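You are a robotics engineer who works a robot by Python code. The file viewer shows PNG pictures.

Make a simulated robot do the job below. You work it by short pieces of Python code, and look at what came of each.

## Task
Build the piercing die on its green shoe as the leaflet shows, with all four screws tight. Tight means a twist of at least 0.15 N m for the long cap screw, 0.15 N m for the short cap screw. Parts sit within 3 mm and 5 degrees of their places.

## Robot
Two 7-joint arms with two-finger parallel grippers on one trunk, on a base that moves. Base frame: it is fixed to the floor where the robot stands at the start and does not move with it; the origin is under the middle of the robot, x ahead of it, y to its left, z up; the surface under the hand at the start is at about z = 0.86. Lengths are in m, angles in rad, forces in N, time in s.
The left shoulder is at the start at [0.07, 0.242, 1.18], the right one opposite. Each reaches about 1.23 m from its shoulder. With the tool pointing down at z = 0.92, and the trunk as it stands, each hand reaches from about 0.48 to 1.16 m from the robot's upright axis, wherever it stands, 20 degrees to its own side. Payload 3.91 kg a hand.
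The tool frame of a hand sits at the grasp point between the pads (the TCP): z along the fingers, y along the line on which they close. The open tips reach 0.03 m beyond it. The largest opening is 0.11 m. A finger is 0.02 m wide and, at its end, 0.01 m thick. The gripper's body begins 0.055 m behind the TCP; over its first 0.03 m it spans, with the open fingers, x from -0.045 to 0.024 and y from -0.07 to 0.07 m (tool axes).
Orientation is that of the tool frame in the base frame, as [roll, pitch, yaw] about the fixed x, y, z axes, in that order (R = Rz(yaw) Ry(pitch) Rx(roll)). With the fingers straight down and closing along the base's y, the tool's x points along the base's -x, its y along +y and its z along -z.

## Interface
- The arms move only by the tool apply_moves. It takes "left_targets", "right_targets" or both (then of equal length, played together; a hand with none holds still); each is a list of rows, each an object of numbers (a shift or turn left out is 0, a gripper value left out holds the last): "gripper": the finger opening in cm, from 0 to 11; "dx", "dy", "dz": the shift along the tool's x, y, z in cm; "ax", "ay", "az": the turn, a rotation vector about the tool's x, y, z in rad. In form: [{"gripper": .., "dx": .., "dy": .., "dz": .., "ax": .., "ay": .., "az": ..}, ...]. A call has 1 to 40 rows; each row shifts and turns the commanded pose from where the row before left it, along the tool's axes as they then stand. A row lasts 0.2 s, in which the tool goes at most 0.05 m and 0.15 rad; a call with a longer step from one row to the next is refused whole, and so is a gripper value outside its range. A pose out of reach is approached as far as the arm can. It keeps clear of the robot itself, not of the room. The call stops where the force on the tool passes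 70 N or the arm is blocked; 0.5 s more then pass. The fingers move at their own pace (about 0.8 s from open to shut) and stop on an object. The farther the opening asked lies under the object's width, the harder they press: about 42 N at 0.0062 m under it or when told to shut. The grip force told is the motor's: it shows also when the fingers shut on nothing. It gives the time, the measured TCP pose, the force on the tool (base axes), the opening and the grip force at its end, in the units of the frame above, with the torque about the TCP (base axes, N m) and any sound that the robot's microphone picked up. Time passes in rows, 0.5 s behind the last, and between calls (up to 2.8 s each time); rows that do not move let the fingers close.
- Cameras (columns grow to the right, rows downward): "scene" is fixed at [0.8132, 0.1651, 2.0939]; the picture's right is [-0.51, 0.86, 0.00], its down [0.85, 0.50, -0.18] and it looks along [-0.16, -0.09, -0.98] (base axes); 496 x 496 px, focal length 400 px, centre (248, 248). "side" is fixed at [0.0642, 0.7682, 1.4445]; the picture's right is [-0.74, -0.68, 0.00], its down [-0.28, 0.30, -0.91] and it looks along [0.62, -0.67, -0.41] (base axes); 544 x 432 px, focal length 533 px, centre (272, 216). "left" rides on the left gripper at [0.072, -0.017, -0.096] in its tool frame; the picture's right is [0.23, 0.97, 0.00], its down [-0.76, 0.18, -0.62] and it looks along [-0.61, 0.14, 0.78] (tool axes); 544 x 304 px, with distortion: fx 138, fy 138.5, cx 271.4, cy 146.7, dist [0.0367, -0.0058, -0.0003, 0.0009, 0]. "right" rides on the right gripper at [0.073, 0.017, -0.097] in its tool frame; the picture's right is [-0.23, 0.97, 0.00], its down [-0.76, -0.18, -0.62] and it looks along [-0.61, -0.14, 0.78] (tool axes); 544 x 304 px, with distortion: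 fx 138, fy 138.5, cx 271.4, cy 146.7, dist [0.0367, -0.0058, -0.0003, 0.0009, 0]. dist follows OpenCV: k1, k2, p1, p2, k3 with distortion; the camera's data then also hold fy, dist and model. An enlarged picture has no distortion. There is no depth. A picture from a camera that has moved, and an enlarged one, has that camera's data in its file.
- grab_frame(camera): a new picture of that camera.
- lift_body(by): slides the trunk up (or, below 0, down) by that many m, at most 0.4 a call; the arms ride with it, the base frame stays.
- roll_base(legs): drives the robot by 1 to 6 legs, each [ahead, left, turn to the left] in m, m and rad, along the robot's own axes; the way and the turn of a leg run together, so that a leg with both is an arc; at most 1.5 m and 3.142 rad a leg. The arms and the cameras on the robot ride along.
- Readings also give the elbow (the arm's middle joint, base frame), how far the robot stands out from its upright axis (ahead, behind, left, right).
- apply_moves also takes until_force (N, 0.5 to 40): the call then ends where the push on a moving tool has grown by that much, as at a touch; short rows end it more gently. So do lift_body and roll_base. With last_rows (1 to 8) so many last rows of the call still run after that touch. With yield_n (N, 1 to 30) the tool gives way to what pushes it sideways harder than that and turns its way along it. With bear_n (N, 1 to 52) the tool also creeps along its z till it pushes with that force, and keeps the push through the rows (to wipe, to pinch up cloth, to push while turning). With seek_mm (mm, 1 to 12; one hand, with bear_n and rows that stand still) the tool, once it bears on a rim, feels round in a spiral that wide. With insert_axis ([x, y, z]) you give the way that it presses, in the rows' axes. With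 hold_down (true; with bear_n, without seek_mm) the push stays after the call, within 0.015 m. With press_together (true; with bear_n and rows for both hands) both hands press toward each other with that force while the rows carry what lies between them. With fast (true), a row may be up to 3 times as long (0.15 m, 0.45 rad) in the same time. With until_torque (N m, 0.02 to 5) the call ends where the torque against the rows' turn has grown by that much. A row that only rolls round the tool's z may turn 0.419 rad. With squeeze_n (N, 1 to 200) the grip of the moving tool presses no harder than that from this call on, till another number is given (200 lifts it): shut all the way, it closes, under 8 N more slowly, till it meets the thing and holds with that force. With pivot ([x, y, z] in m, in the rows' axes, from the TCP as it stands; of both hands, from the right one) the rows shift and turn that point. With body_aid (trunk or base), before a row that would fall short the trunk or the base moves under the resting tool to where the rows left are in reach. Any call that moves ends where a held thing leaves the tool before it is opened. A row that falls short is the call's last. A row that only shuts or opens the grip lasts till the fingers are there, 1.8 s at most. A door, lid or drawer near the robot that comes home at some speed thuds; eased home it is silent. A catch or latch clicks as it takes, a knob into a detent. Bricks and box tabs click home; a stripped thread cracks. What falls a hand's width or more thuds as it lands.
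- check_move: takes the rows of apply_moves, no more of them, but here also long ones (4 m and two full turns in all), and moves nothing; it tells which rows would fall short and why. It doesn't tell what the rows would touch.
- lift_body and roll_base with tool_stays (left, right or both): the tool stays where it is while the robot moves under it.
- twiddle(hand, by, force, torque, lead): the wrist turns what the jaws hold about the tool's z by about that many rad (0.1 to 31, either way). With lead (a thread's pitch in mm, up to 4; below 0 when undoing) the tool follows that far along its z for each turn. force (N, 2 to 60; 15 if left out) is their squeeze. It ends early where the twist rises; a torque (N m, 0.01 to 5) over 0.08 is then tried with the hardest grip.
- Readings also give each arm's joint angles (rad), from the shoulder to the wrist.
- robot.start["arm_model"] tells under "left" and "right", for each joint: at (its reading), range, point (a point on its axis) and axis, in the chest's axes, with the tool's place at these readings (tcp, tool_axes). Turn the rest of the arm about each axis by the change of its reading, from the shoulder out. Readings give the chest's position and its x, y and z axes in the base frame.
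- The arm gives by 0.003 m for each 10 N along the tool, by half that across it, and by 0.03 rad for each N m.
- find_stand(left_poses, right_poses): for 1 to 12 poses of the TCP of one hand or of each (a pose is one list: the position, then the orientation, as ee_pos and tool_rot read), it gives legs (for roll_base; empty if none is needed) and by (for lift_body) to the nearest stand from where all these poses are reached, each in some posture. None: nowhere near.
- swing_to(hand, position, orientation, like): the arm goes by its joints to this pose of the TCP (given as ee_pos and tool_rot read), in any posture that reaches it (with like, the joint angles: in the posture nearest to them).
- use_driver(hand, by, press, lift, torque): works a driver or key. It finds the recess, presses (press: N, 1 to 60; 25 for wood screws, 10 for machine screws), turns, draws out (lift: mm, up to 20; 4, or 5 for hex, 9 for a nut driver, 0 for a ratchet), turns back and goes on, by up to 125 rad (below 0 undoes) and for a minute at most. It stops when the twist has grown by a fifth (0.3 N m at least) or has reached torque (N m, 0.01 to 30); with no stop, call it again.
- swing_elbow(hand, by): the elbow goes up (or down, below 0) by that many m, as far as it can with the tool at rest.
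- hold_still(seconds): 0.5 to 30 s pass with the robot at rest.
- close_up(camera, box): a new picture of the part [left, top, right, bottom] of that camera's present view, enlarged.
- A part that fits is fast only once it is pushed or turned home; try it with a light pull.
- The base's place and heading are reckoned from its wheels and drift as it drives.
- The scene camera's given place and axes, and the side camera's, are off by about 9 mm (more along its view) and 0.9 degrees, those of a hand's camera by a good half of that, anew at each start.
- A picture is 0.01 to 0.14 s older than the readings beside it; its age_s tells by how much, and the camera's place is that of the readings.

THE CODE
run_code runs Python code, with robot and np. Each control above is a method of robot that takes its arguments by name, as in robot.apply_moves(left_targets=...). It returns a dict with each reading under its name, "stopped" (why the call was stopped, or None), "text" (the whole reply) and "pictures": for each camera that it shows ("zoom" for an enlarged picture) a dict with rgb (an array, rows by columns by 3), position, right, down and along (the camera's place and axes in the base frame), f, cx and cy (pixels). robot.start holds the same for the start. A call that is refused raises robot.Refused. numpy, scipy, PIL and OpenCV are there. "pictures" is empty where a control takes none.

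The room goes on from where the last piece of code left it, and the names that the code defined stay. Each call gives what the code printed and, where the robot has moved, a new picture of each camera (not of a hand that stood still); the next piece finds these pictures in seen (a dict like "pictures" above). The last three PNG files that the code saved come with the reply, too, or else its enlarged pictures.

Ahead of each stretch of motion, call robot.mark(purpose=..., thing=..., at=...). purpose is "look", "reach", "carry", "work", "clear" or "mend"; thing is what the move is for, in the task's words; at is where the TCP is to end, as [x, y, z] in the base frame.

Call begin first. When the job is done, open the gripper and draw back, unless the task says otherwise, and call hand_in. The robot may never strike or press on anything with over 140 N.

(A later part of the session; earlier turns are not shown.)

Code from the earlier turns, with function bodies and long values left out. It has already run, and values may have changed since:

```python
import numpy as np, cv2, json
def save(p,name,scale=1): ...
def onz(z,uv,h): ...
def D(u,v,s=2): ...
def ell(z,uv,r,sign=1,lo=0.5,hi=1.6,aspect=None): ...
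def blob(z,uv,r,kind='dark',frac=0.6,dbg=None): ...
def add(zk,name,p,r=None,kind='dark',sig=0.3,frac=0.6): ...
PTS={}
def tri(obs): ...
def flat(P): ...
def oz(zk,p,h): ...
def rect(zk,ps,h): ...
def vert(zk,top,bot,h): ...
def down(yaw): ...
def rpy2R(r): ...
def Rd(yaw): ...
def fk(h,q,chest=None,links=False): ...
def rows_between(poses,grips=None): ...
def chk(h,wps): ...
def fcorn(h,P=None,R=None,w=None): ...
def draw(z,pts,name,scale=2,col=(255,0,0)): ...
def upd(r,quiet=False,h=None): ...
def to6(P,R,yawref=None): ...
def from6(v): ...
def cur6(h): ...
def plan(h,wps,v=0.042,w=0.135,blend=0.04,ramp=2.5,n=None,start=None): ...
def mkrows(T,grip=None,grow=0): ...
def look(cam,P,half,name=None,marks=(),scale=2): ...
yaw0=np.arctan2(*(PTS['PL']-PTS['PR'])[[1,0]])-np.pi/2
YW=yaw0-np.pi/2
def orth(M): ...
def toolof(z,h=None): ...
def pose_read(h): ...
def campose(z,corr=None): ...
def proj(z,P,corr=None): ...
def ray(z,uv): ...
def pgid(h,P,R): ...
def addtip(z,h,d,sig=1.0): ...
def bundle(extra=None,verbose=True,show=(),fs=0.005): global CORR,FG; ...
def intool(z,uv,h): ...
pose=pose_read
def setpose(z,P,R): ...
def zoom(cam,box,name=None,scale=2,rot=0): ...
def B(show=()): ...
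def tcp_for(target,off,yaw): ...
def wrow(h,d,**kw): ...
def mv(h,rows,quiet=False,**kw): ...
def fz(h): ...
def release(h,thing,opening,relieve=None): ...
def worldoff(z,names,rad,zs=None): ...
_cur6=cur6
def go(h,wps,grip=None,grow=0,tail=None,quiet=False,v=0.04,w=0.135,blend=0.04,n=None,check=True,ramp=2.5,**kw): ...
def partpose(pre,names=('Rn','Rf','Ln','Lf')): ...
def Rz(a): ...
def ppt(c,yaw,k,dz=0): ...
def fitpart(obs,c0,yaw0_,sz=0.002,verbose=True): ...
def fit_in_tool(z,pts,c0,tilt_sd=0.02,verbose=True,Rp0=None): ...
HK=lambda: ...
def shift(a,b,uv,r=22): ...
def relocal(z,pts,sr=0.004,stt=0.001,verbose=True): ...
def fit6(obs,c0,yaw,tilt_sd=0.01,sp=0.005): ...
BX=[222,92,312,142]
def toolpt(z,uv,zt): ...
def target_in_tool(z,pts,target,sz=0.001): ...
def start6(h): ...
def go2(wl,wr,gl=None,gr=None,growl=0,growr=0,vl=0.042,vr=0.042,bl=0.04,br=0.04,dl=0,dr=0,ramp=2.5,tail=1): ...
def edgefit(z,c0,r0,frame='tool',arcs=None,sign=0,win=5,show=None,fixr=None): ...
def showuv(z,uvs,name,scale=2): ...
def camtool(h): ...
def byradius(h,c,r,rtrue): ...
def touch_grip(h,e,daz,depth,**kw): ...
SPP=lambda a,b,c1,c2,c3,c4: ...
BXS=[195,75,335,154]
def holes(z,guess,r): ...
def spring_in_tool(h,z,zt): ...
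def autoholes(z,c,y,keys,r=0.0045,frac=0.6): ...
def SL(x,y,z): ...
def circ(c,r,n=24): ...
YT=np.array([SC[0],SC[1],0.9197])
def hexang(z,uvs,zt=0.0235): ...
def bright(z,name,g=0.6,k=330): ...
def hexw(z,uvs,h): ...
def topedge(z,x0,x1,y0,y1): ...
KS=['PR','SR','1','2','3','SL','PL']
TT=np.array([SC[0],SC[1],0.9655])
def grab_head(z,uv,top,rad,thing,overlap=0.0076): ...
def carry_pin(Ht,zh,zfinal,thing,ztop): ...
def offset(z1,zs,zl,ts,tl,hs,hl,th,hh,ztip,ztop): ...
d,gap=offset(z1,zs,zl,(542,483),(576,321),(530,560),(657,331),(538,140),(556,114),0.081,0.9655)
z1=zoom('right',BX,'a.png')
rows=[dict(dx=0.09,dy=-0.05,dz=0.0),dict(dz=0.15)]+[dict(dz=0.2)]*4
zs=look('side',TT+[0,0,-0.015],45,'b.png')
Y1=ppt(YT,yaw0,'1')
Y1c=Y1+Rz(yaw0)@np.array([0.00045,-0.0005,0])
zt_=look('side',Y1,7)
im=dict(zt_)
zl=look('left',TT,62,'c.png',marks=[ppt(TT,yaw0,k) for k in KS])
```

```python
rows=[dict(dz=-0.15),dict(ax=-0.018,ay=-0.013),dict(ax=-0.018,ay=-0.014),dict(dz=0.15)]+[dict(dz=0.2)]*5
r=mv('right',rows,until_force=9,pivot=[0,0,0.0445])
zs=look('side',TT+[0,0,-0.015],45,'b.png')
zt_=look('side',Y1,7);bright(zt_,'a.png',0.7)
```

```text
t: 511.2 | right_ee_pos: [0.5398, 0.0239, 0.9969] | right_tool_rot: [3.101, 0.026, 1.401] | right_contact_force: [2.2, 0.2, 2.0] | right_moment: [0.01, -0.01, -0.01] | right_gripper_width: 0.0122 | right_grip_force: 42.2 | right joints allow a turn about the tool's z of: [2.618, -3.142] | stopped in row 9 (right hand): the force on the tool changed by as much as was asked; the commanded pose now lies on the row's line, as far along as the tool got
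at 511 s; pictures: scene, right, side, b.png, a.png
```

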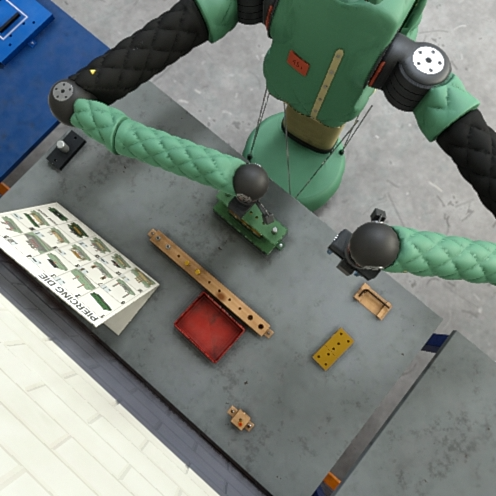

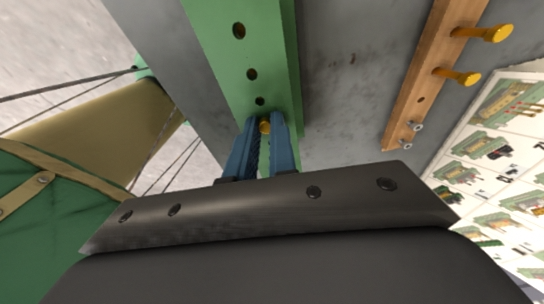

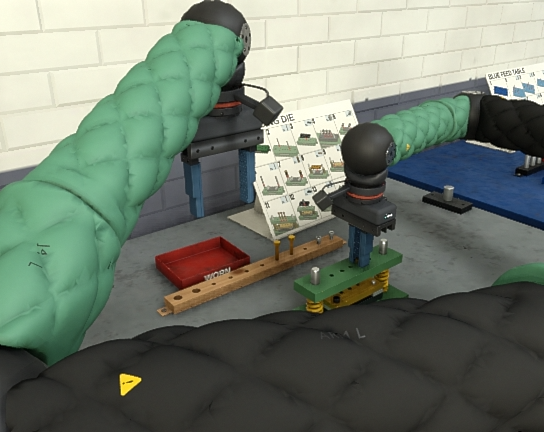

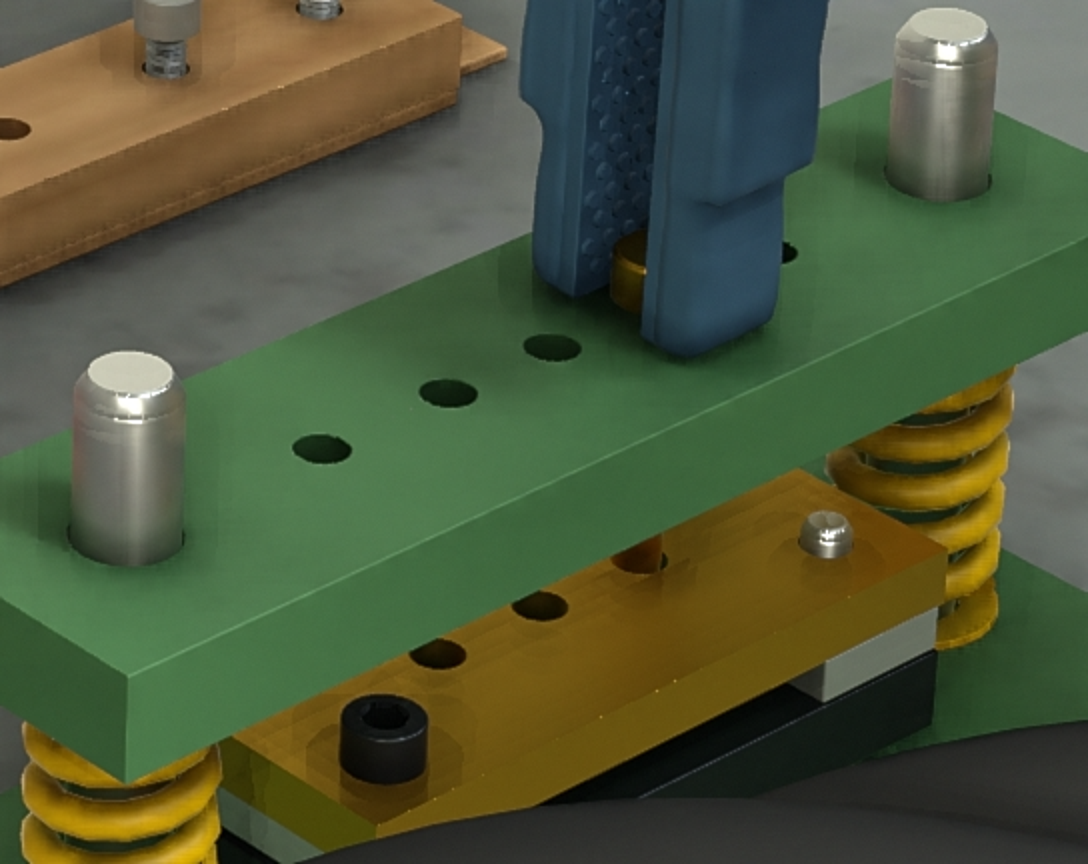

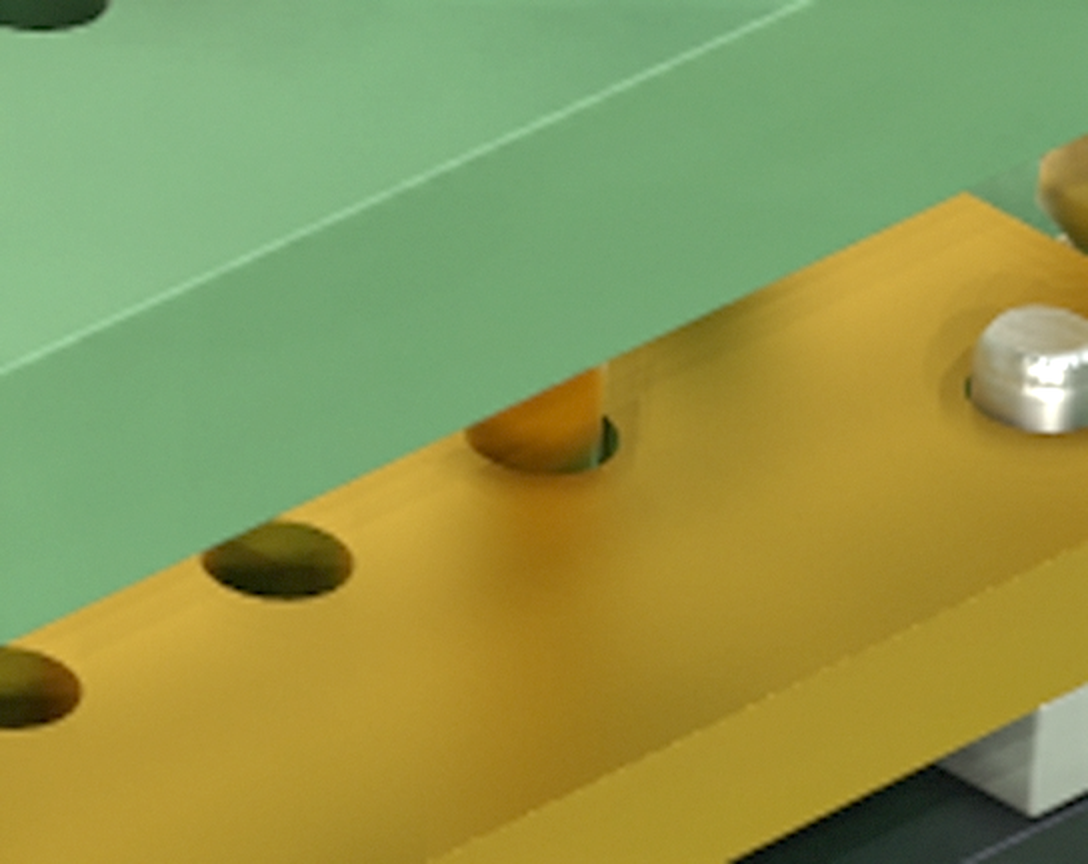

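```python
def go_full(h,wps,**kw):
    global start6
    old=start6;start6=lambda hh:_cur6(hh)
    try: return go(h,wps,**kw)
    finally: start6=old
def to_rack(Q,hover,thing,full=False,up=0.03):
    robot.mark(purpose='reach',thing=thing,at=[float(Q[0]),float(Q[1]),float(Q[2]+0.023)])
    P,R=pose('right');d=(P-Q)[:2];d/=np.linalg.norm(d)
    r=(go_full if full else go)('right',[[P[0],P[1],P[2]+up,YW],[Q[0]+0.03*d[0],Q[1]+0.03*d[1],max(hover+0.04,P[2]+0.005),YW],[Q[0],Q[1],hover,YW]],grip=2.8,grow=4,v=0.035,blend=[0.018,0.04],tail=[{}])
    return zoom('right',BXS,'a.png')
release('right','punch',2.2)
U2=PTS['pu2'].copy()
z1=to_rack(U2,0.9615,'punch',full=True,up=0.035)
zs=look('side',TT+[0,0,-0.015],45,'b.png')
```

```text
t: 514.9 | right_ee_pos: [0.7624, -0.0445, 0.9593] | right_tool_rot: [3.141, 0.003, 1.403] | right_contact_force: [0.3, 0.5, -0.9] | right_moment: [-0.02, 0.0, -0.02] | right_gripper_width: 0.0284 | right_grip_force: 0.1 | right joints allow a turn about the tool's z of: [3.142, -2.793]
  rows 11 err [ 1.2  1.4 -2.2  1.   0.6 -3. ]
at 515 s; pictures: scene, right, side, a.png, b.png
```

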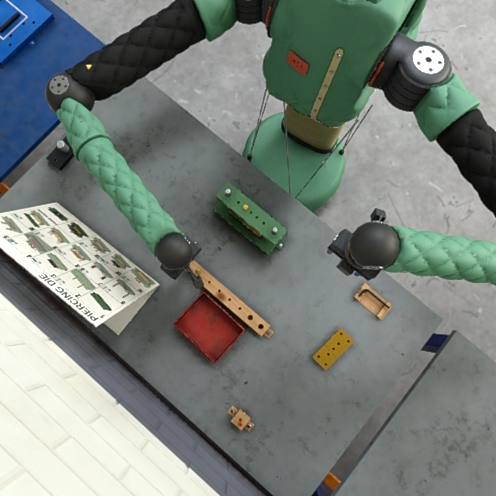

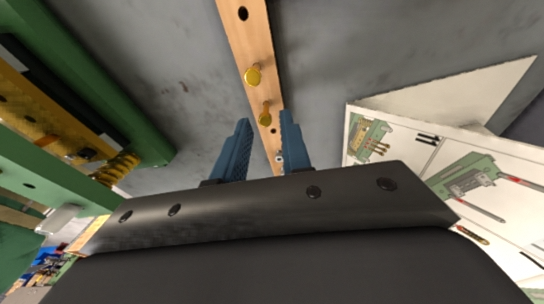

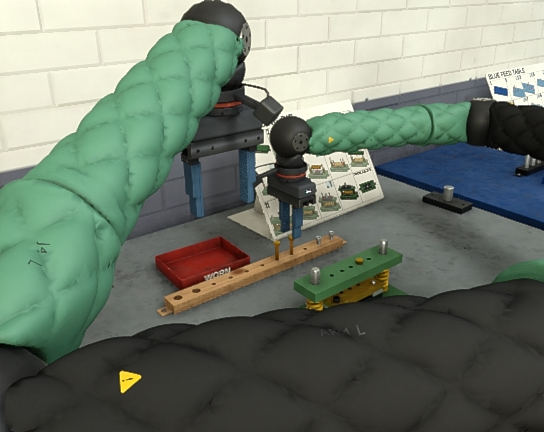

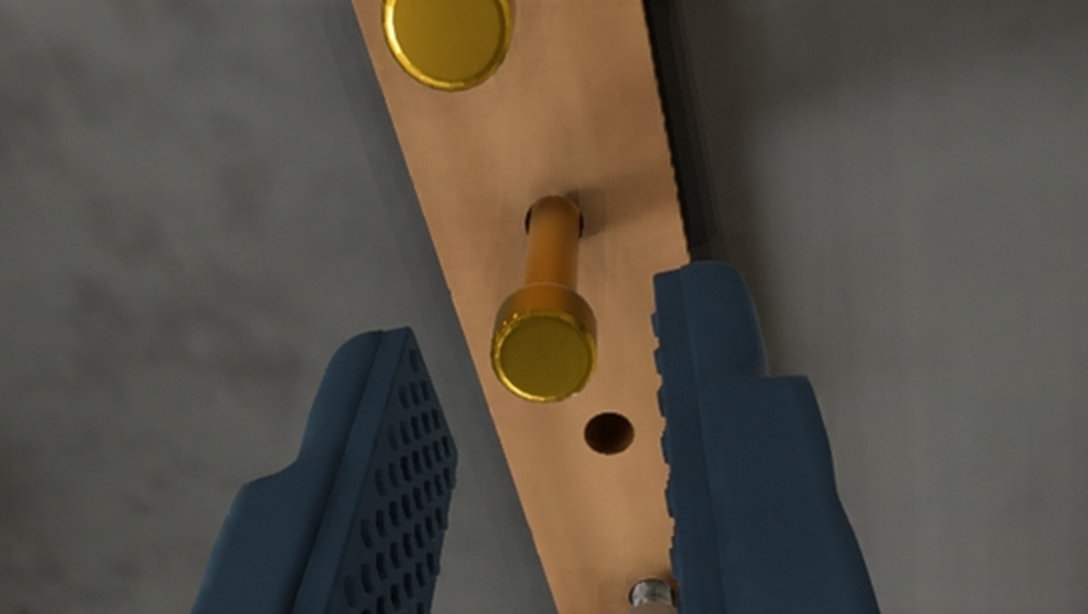

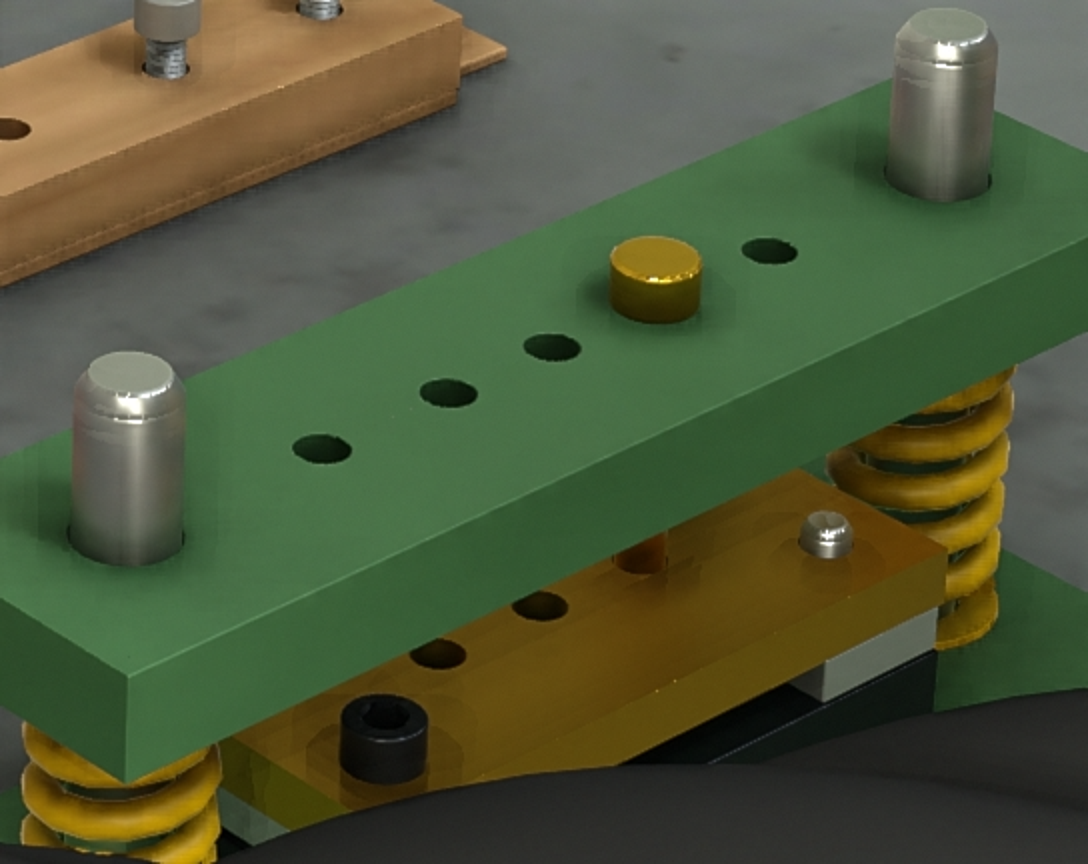

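```python
P,R=pose('right')
e=toolpt(z1,D(544,356),0.038);c,rr_,res=edgefit(z1,e,0.007,arcs=[(60,300)]);zr_=(0.038+0.097)*0.00688/rr_-0.097;print('z by size',zr_,'by reading',P[2]-0.923)
zt=(zr_+P[2]-0.923)/2
r=grab_head(z1,(544,356),P[2]-zt,0.007,'punch',overlap=0.0073)
zg=zoom('right',BX)
H2w=ppt(TT,yaw0,'2')
z1,zs,zl=carry_pin(H2w,1.0545,0.996,'punch',1.075)
```

```text
z by size 0.03551519870835412 by reading 0.0363
head [ 0.36 -1.02 35.91] 7.01 0.18
t: 516.0 | right_ee_pos: [0.762, -0.0463, 0.9491] | right_tool_rot: [-3.14, 0.006, 1.402] | right_contact_force: [-0.3, -0.1, 1.2] | right_moment: [0.04, 0.03, 0.01] | right_gripper_width: 0.0122 | right_grip_force: 41.8 | right joints allow a turn about the tool's z of: [3.142, -2.793]
t: 519.5 | right_ee_pos: [0.5433, 0.0456, 1.0522] | right_tool_rot: [-3.141, 0.001, 1.402] | right_contact_force: [0.6, -0.3, 1.1] | right_moment: [-0.01, 0.01, 0.02] | right_gripper_width: 0.0121 | right_grip_force: 41.9 | right joints allow a turn about the tool's z of: [2.618, -3.316]
  rows 13 err [-0.5  2.3 -2.3 -0.  -0.6 -1. ]
at 520 s; pictures: scene, right, side, a.png, b.png, c.png
```

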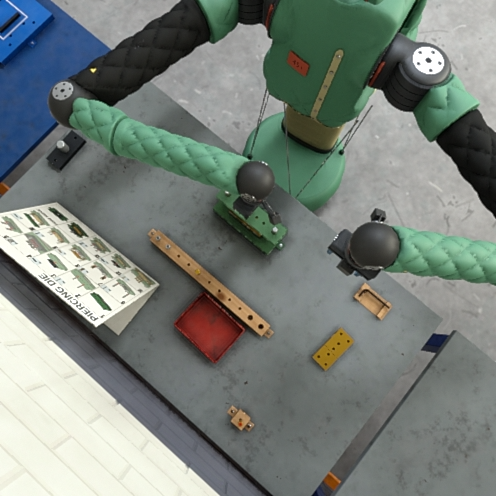

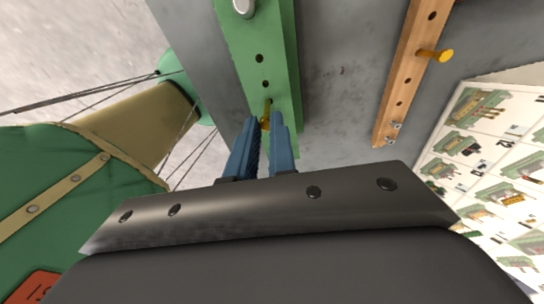

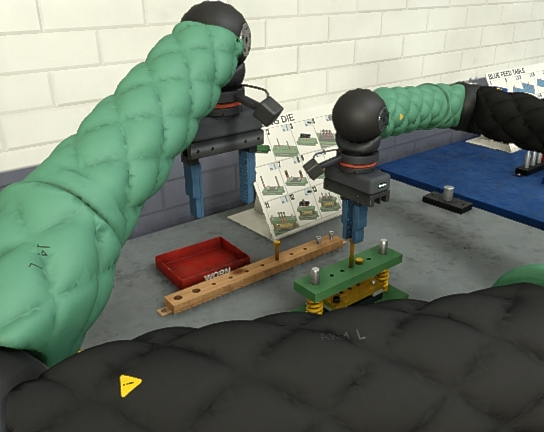

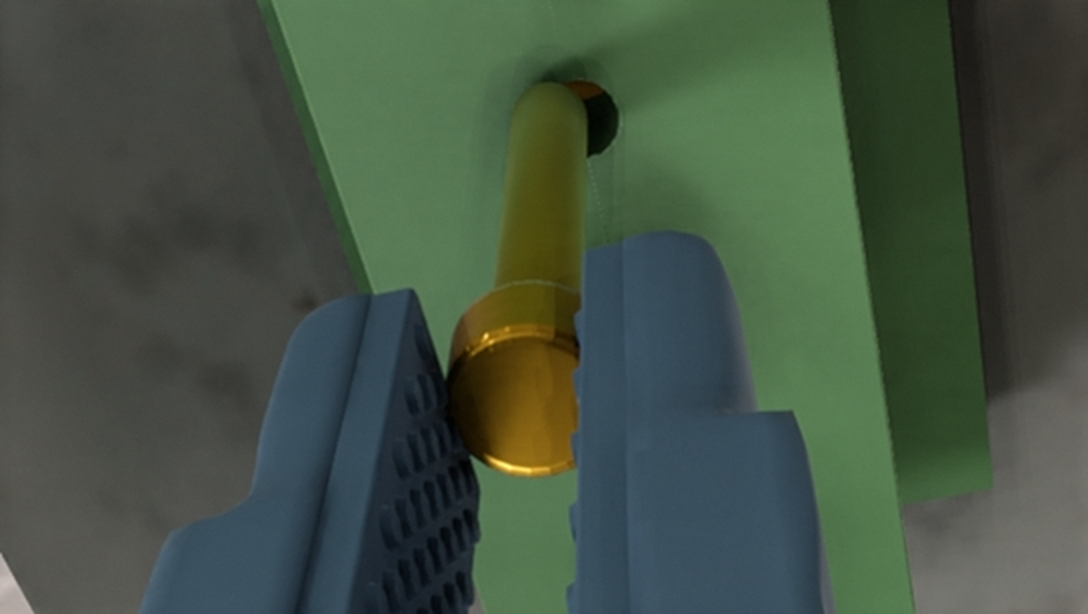

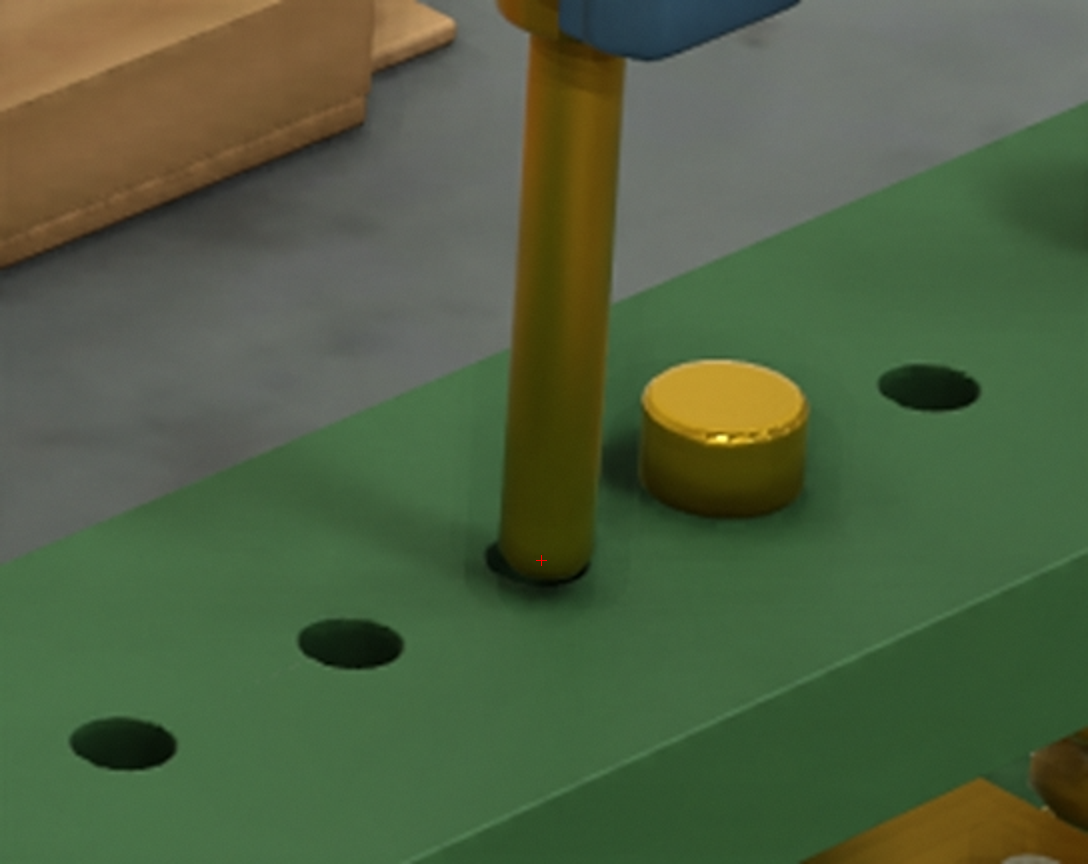

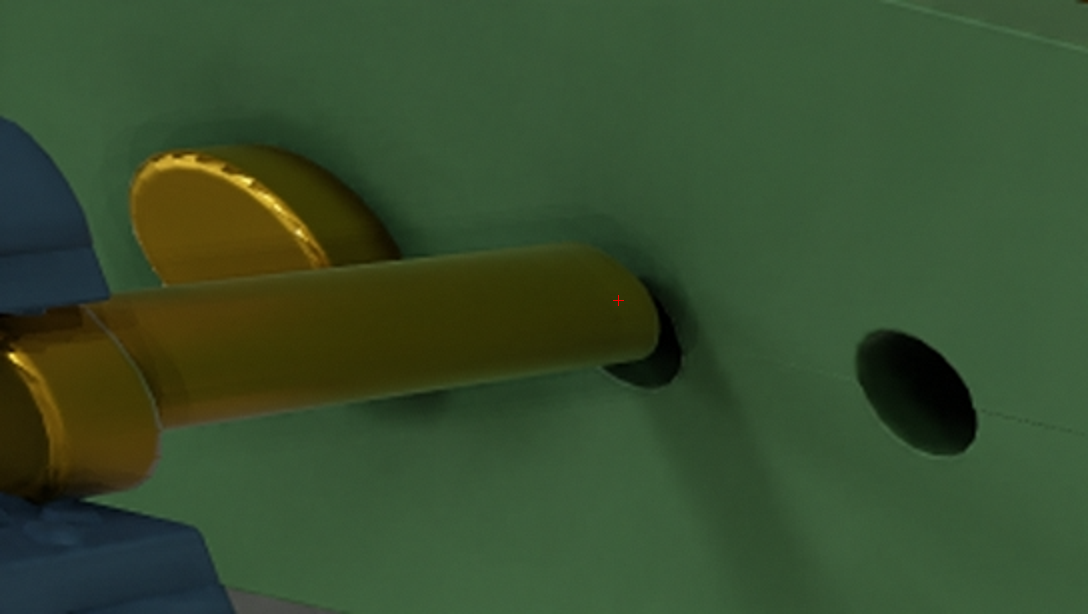

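```python
def lean(zs,a,zl,b):
    ns=[]
    for z,(u,v) in ((zs,a),(zl,b)):
        ns.append(np.cross(ray(z,D(*u))[1],ray(z,D(*v))[1]))
    d=np.cross(*ns);d/=-d[2];P,R=pose('right');return np.round(Rz(yaw0).T@d,4),np.round(R.T@d,4)
def sil(z,fixed,lo,hi,axis):
    """edges of a gold shaft along a picture row (axis 0) or column (axis 1), displayed px"""
    im=z['rgb'].astype(float);s=im[...,0]-im[...,2]
    f=int(fixed/2);a,b=int(lo/2),int(hi/2)
    p=s[f-3:f+4,a:b].mean(0) if axis==0 else s[a:b,f-3:f+4].mean(1)
    d=np.diff(p);n=len(d);out=[]
    for i in (d[:n//3].argmax(),2*n//3+d[2*n//3:].argmin()):
        j=np.arange(max(i-2,0),min(i+3,n));w=np.abs(d[j]);out.append((a+1+(j*w).sum()/w.sum())*2)
    m=np.mean(out);print('  edges',np.round(out,1))
    return (m,2*f+1) if axis==0 else (2*f+1,m)
a=[sil(zs,110,505,642,0),sil(zs,510,482,617,0)];b=[sil(zl,190,270,445,1),sil(zl,520,225,398,1)]
print('lean local / tool',lean(zs,a,zl,b))
d,gap=offset(z1,zs,zl,(547,552),(602,301),(538,561),(618,323),(549,119),(579,118),0.0845,0.9655)
zz=look('side',TT+[0,0,-0.015],45)
for (_,k,u) in autoholes(zz,TT,yaw0,['SR','3','SL']): print('top shoe',k,np.round(Rz(yaw0).T@(onz(zz,u,0.9655)-ppt(TT,yaw0,k))*1000,2))
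```

```text
edges [525.8 621.9]
  edges [502.1 594.4]
  edges [301.9 424.4]
  edges [247.4 377.4]
lean local / tool (array([-0.0218,  0.0323, -1.    ]), array([ 0.0333, -0.0212,  1.    ]))
side+left [-0.9   1.88  2.05] hand [-1.37  2.9   2.05] tip in tool [ 0.27  0.11 84.5 ] [-3.    1.21 86.29]
top shoe SR [0.42 0.4  0.  ]
top shoe 3 [0.06 0.17 0.  ]
top shoe SL [-0.04  0.12  0.  ]
at 520 s; pictures: 774_zoom.png
```

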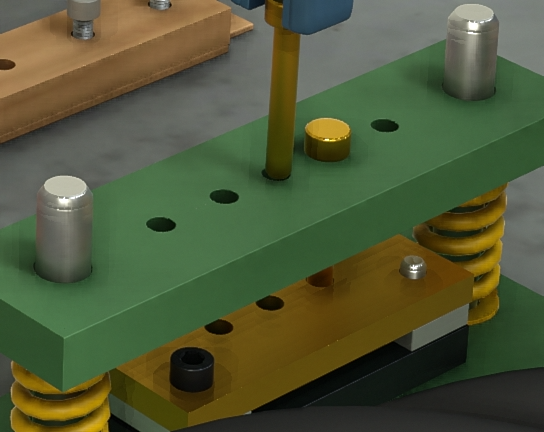

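```python
b=[sil(zl,430,235,410,1),sil(zl,520,225,398,1)]
b2=[(190,356.7),b[1]]
print(lean(zs,a,zl,b2))
hcam=[sil(z1,265,480,610,0),sil(z1,140,490,605,0)]
print(lean(zs,a,z1,hcam))
print('head top',toolpt(z1,D(529,401),0.025)*1000,toolpt(z1,D(529,401),0.026)*1000)
```

```text
edges [257.5 389.6]
  edges [247.4 377.4]
(array([-0.0008,  0.0095, -1.    ]), array([ 0.0105, -0.0002,  1.    ]))
  edges [496.5 581.8]
  edges [509.6 587.6]
(array([ 0.0046,  0.0037, -1.    ]), array([0.0047, 0.0052, 1.    ]))
head top [ 1.0235  0.3004 25.    ] [ 0.4638  0.1199 26.    ]
at 520 s; pictures: none, as the robot has not moved
```

```python
rows=[dict(dx=-0.10,dy=0.24,ax=-0.006,ay=-0.016),{},dict(dz=0.2),dict(dz=0.25),dict(dz=0.3),dict(dz=0.4)]+[dict(dz=0.48)]*10
r=mv('right',rows,until_force=8,pivot=[0,0,0.0845])
zs=look('side',TT+[0,0,-0.015],45,'b.png')
zt_=look('side',ppt(YT,yaw0,'2'),7);bright(zt_,'a.png',0.7)
```

```text
t: 523.4 | right_ee_pos: [0.5432, 0.0434, 0.9987] | right_tool_rot: [3.137, 0.012, 1.401] | right_contact_force: [0.8, 0.8, 2.5] | right_moment: [0.04, -0.05, 0.02] | right_gripper_width: 0.0121 | right_grip_force: 42.3 | right joints allow a turn about the tool's z of: [2.618, -3.142] | stopped in row 16 (right hand): the force on the tool changed by as much as was asked; the commanded pose now lies on the row's line, as far along as the tool got
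at 523 s; pictures: scene, right, side, b.png, a.png
```

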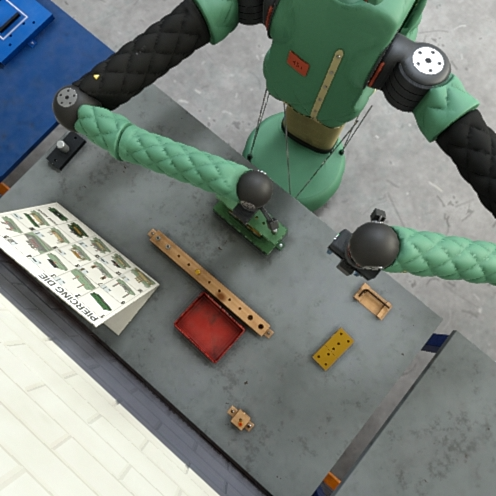

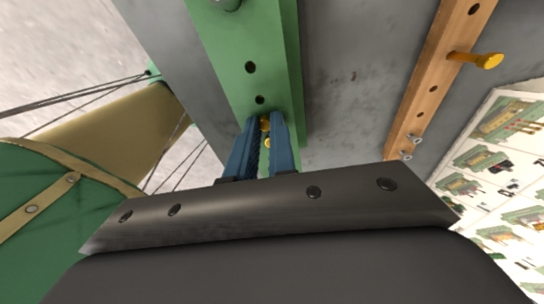

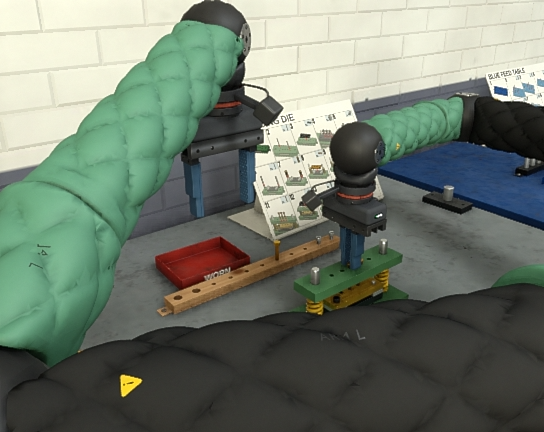

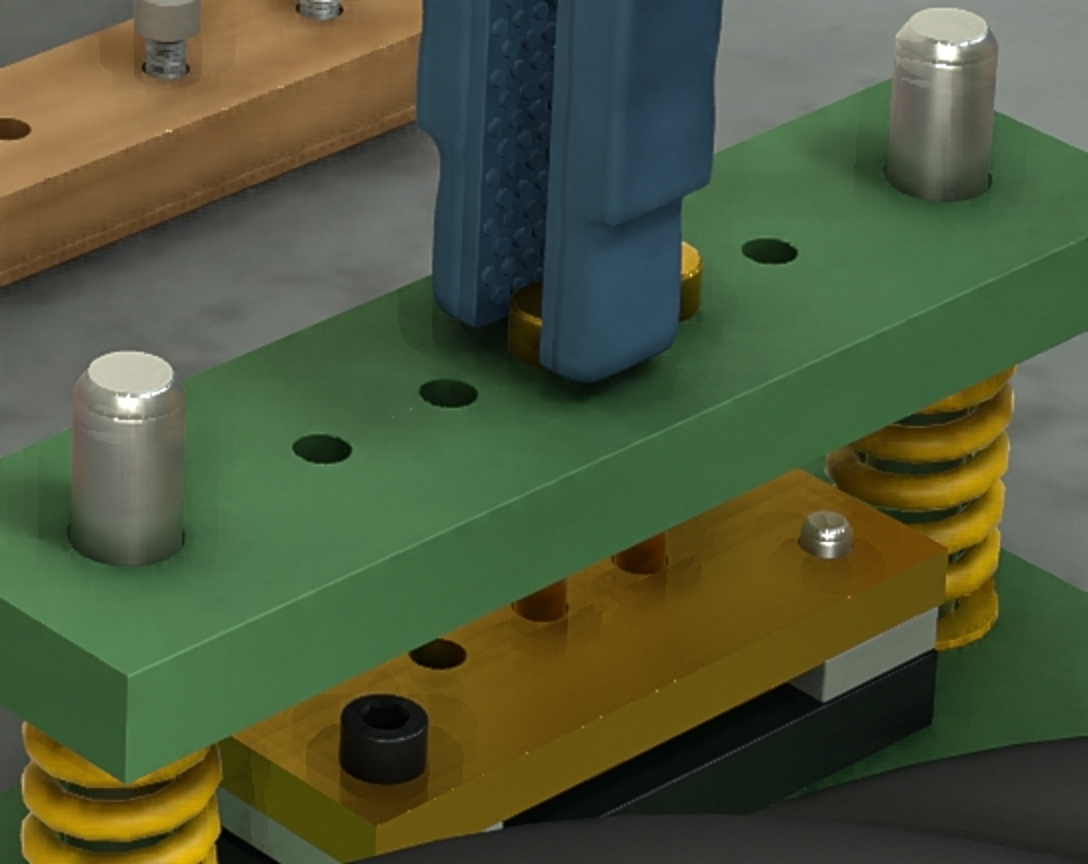

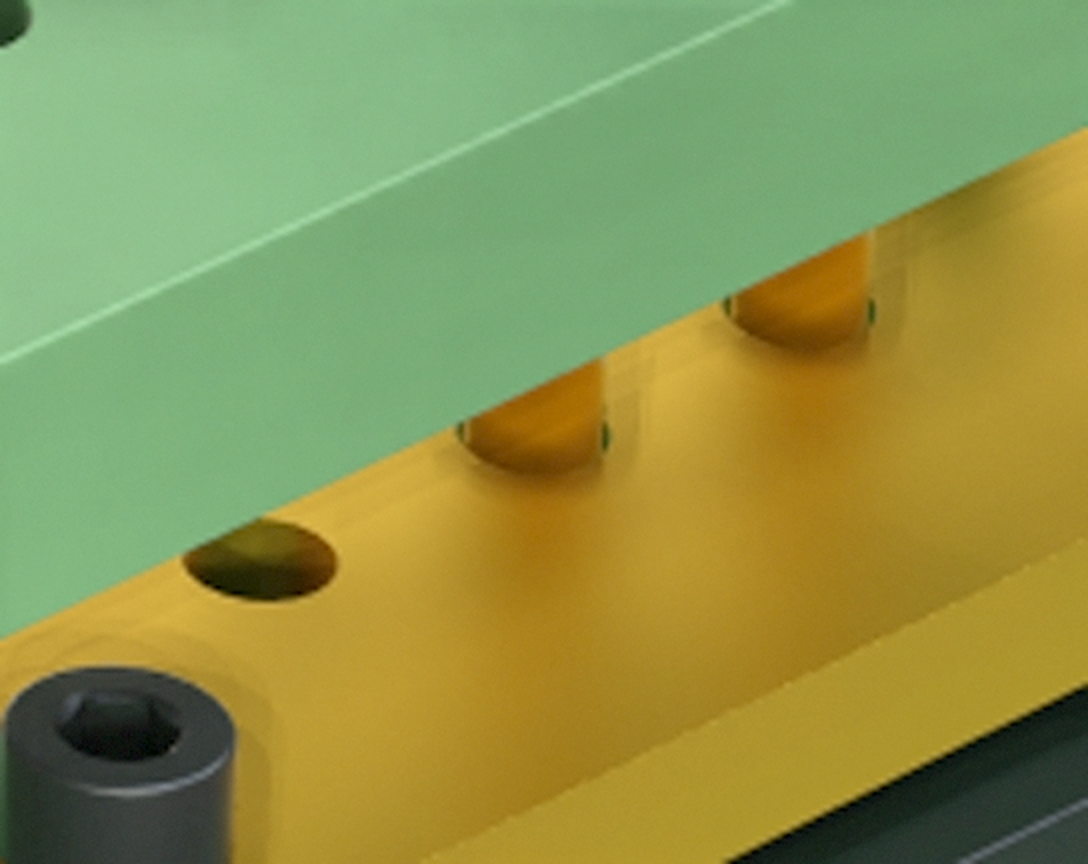

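```python
release('right','punch',2.2)
U3=PTS['pu3'].copy()
z1=to_rack(U3,0.9625,'punch',full=True,up=0.035)
zs=look('side',U3,30,'b.png',marks=list(fcorn('right').values())+[U3])
```

```text
t: 527.1 | right_ee_pos: [0.7687, -0.0055, 0.9616] | right_tool_rot: [3.139, 0.003, 1.403] | right_contact_force: [0.3, -0.3, 0.9] | right_moment: [-0.01, -0.01, -0.02] | right_gripper_width: 0.028 | right_grip_force: 0.0 | right joints allow a turn about the tool's z of: [3.142, -2.793]
  rows 11 err [ 0.6  0.2 -0.9  1.   2.6 -3. ]
at 527 s; pictures: scene, right, side, a.png, b.png
```

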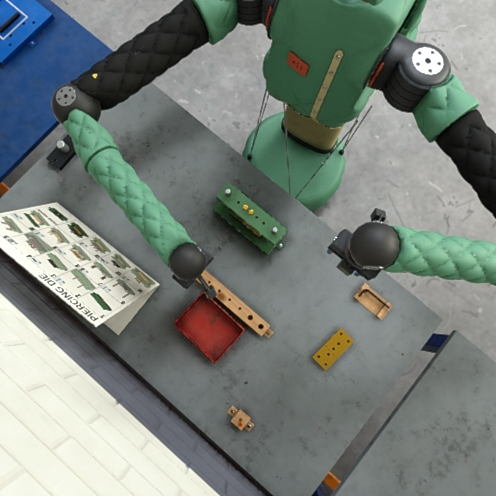

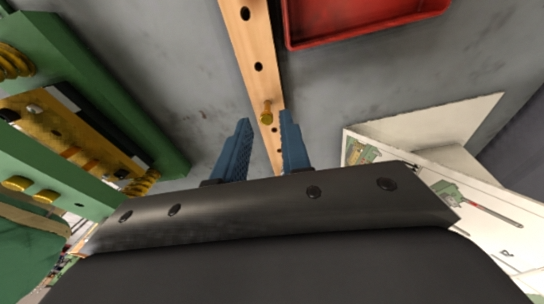

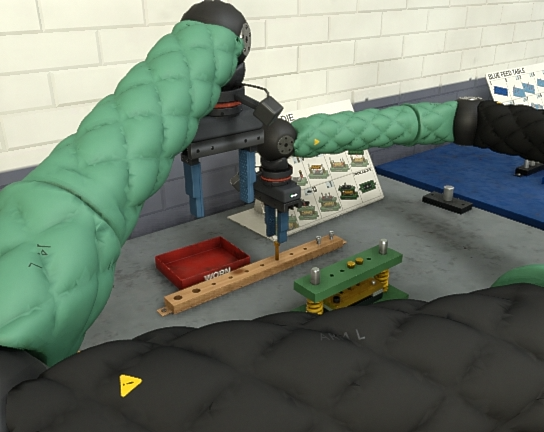

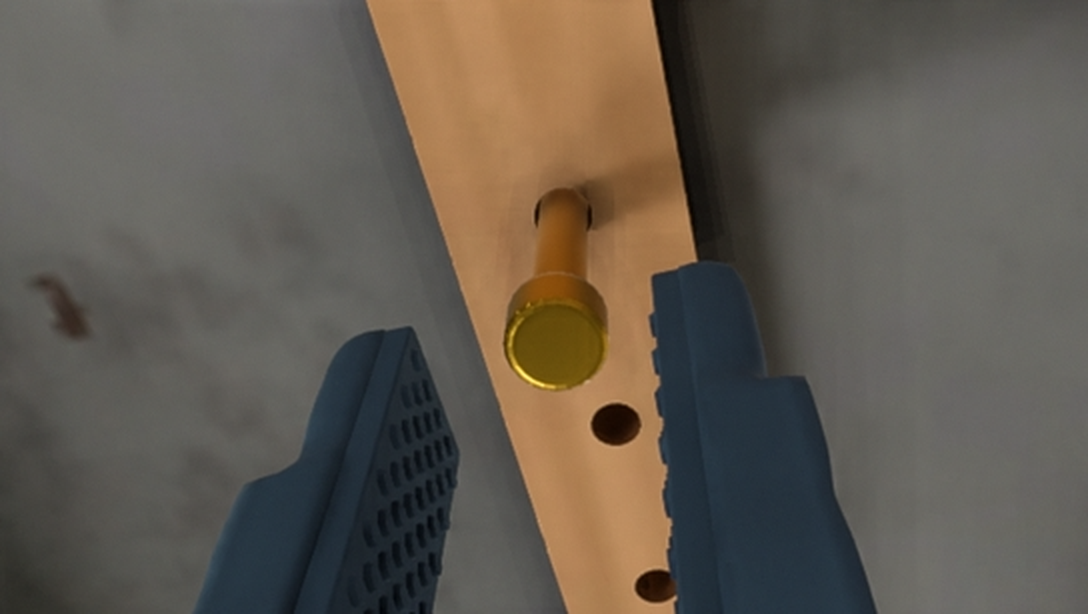

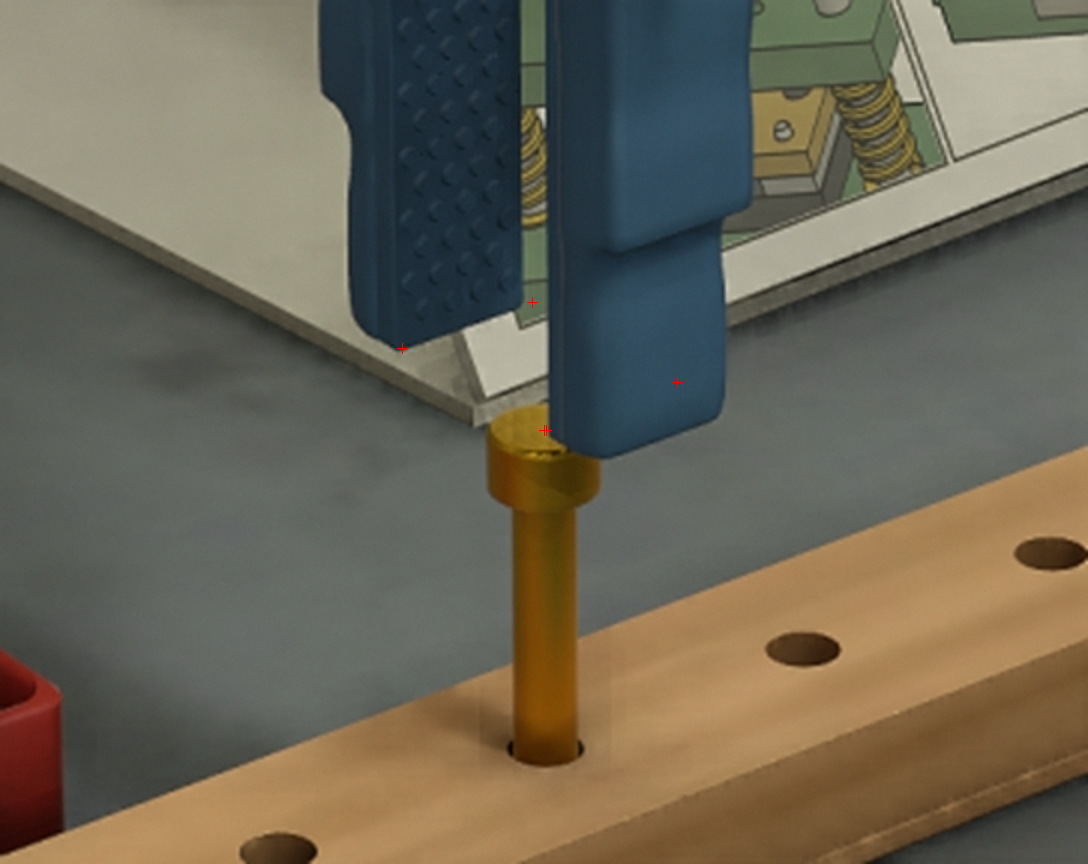

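```python
P,R=pose('right')
r=grab_head(z1,(556,344),P[2]-0.0393,0.007,'punch',overlap=0.0069)
H3w=ppt(TT,yaw0,'3')
z1,zs,zl=carry_pin(H3w+[0.001,-0.0008,0],1.056,0.996,'punch',1.076)
```

```text
head [-0.32  0.45 39.3 ] 6.96 0.24
t: 528.8 | right_ee_pos: [0.77, -0.0055, 0.9468] | right_tool_rot: [-3.141, 0.005, 1.404] | right_contact_force: [-0.8, -0.5, -0.6] | right_moment: [0.04, 0.09, 0.02] | right_gripper_width: 0.0122 | right_grip_force: 42.5 | right joints allow a turn about the tool's z of: [3.142, -2.793]
t: 531.7 | right_ee_pos: [0.5474, 0.0636, 1.0555] | right_tool_rot: [3.14, 0.005, 1.404] | right_contact_force: [0.3, -0.1, 0.2] | right_moment: [0.01, 0.02, 0.0] | right_gripper_width: 0.0122 | right_grip_force: 41.8 | right joints allow a turn about the tool's z of: [2.618, -3.316]
  rows 13 err [-1.1 -0.6 -0.5  2.   1.6 -5. ]
at 532 s; pictures: scene, right, side, a.png, b.png, c.png
```

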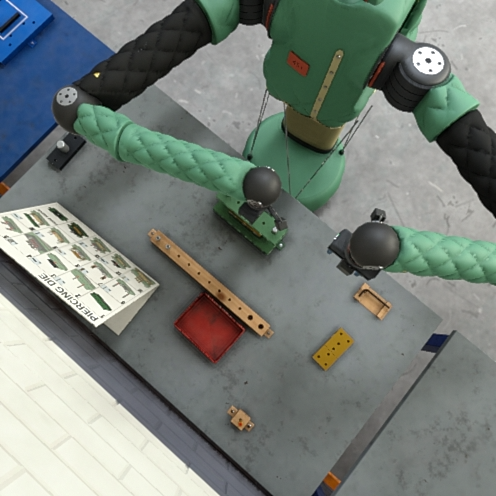

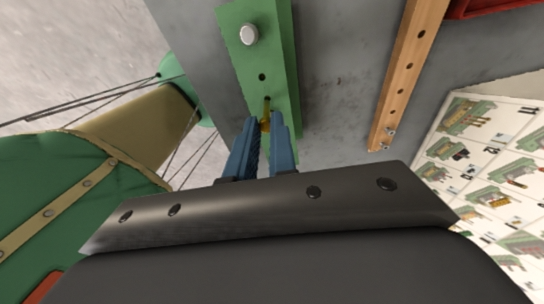

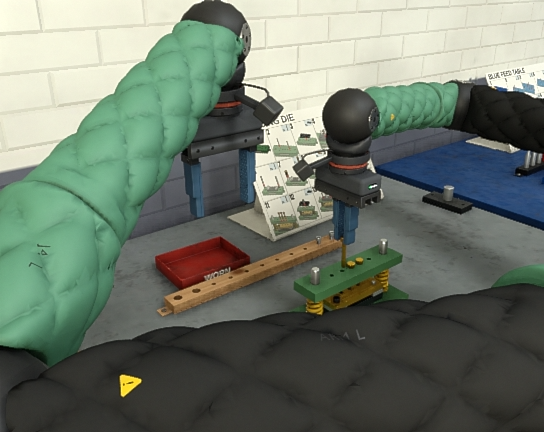

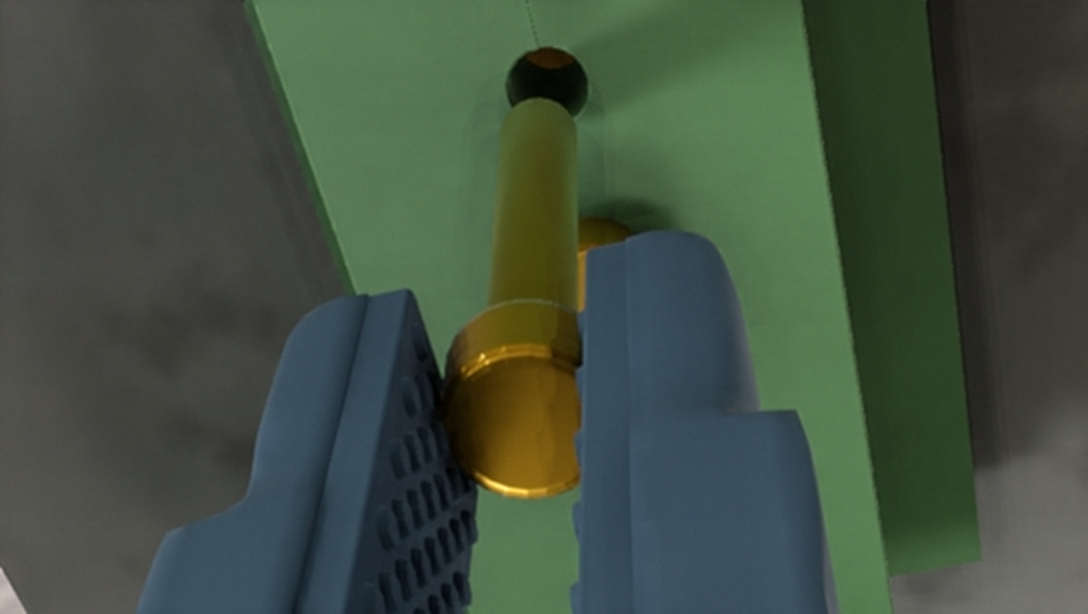

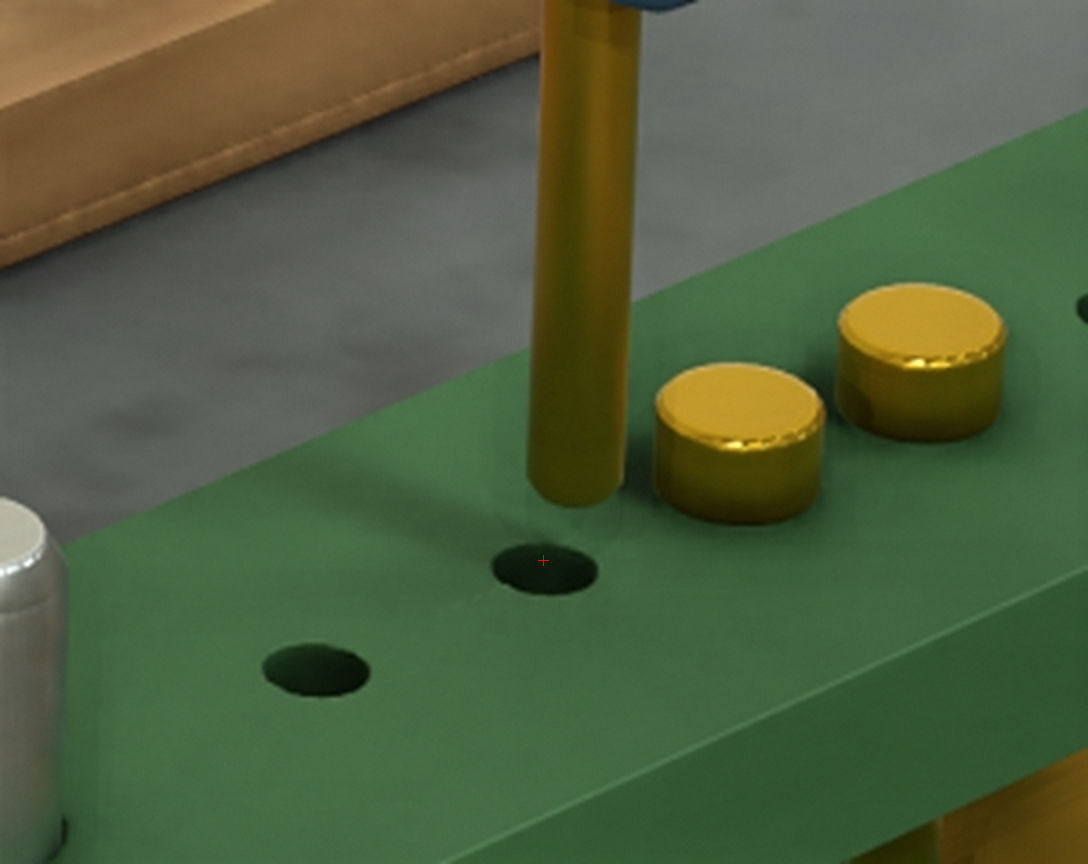

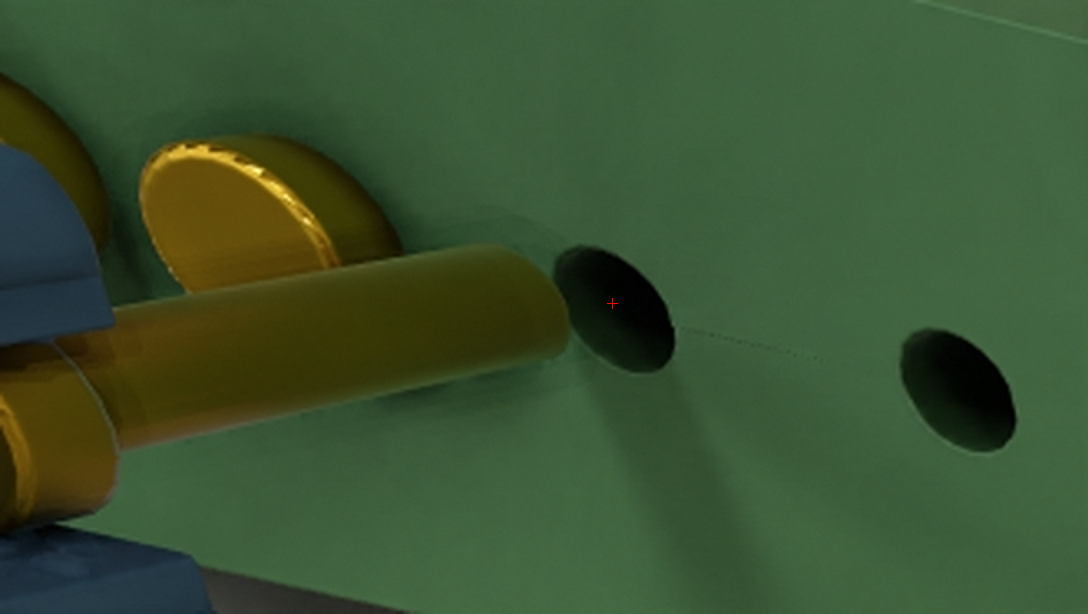

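```python
a=[sil(zs,70,520,660,0),sil(zs,440,508,648,0)];b=[sil(zl,150,280,465,1),sil(zl,460,228,398,1)]
print('lean',lean(zs,a,zl,b))
hcam=[sil(z1,285,475,590,0),sil(z1,150,485,598,0)]
print(lean(zs,a,z1,hcam))
d,gap=offset(z1,zs,zl,(576,476),(515,302),(545,569),(614,310),(540,134),(547,86),0.082,0.9655)
```

```text
edges [540.5 638. ]
  edges [528.2 625.9]
  edges [301.8 444.2]
  edges [246.1 377.6]
lean (array([-0.0065, -0.0151, -1.    ]), array([-0.0101, -0.0081,  1.0001]))
  edges [489.9 584.6]
  edges [499.6 577.2]
(array([-0.0247,  0.0036, -1.    ]), array([ 0.0087, -0.0263,  0.9999]))
side+left [1.78 1.15 8.57] hand [1.73 0.95 8.57] tip in tool [-0.15 -0.9  82.  ] [-1.68  0.62 83.03]
at 532 s; pictures: none, as the robot has not moved
```

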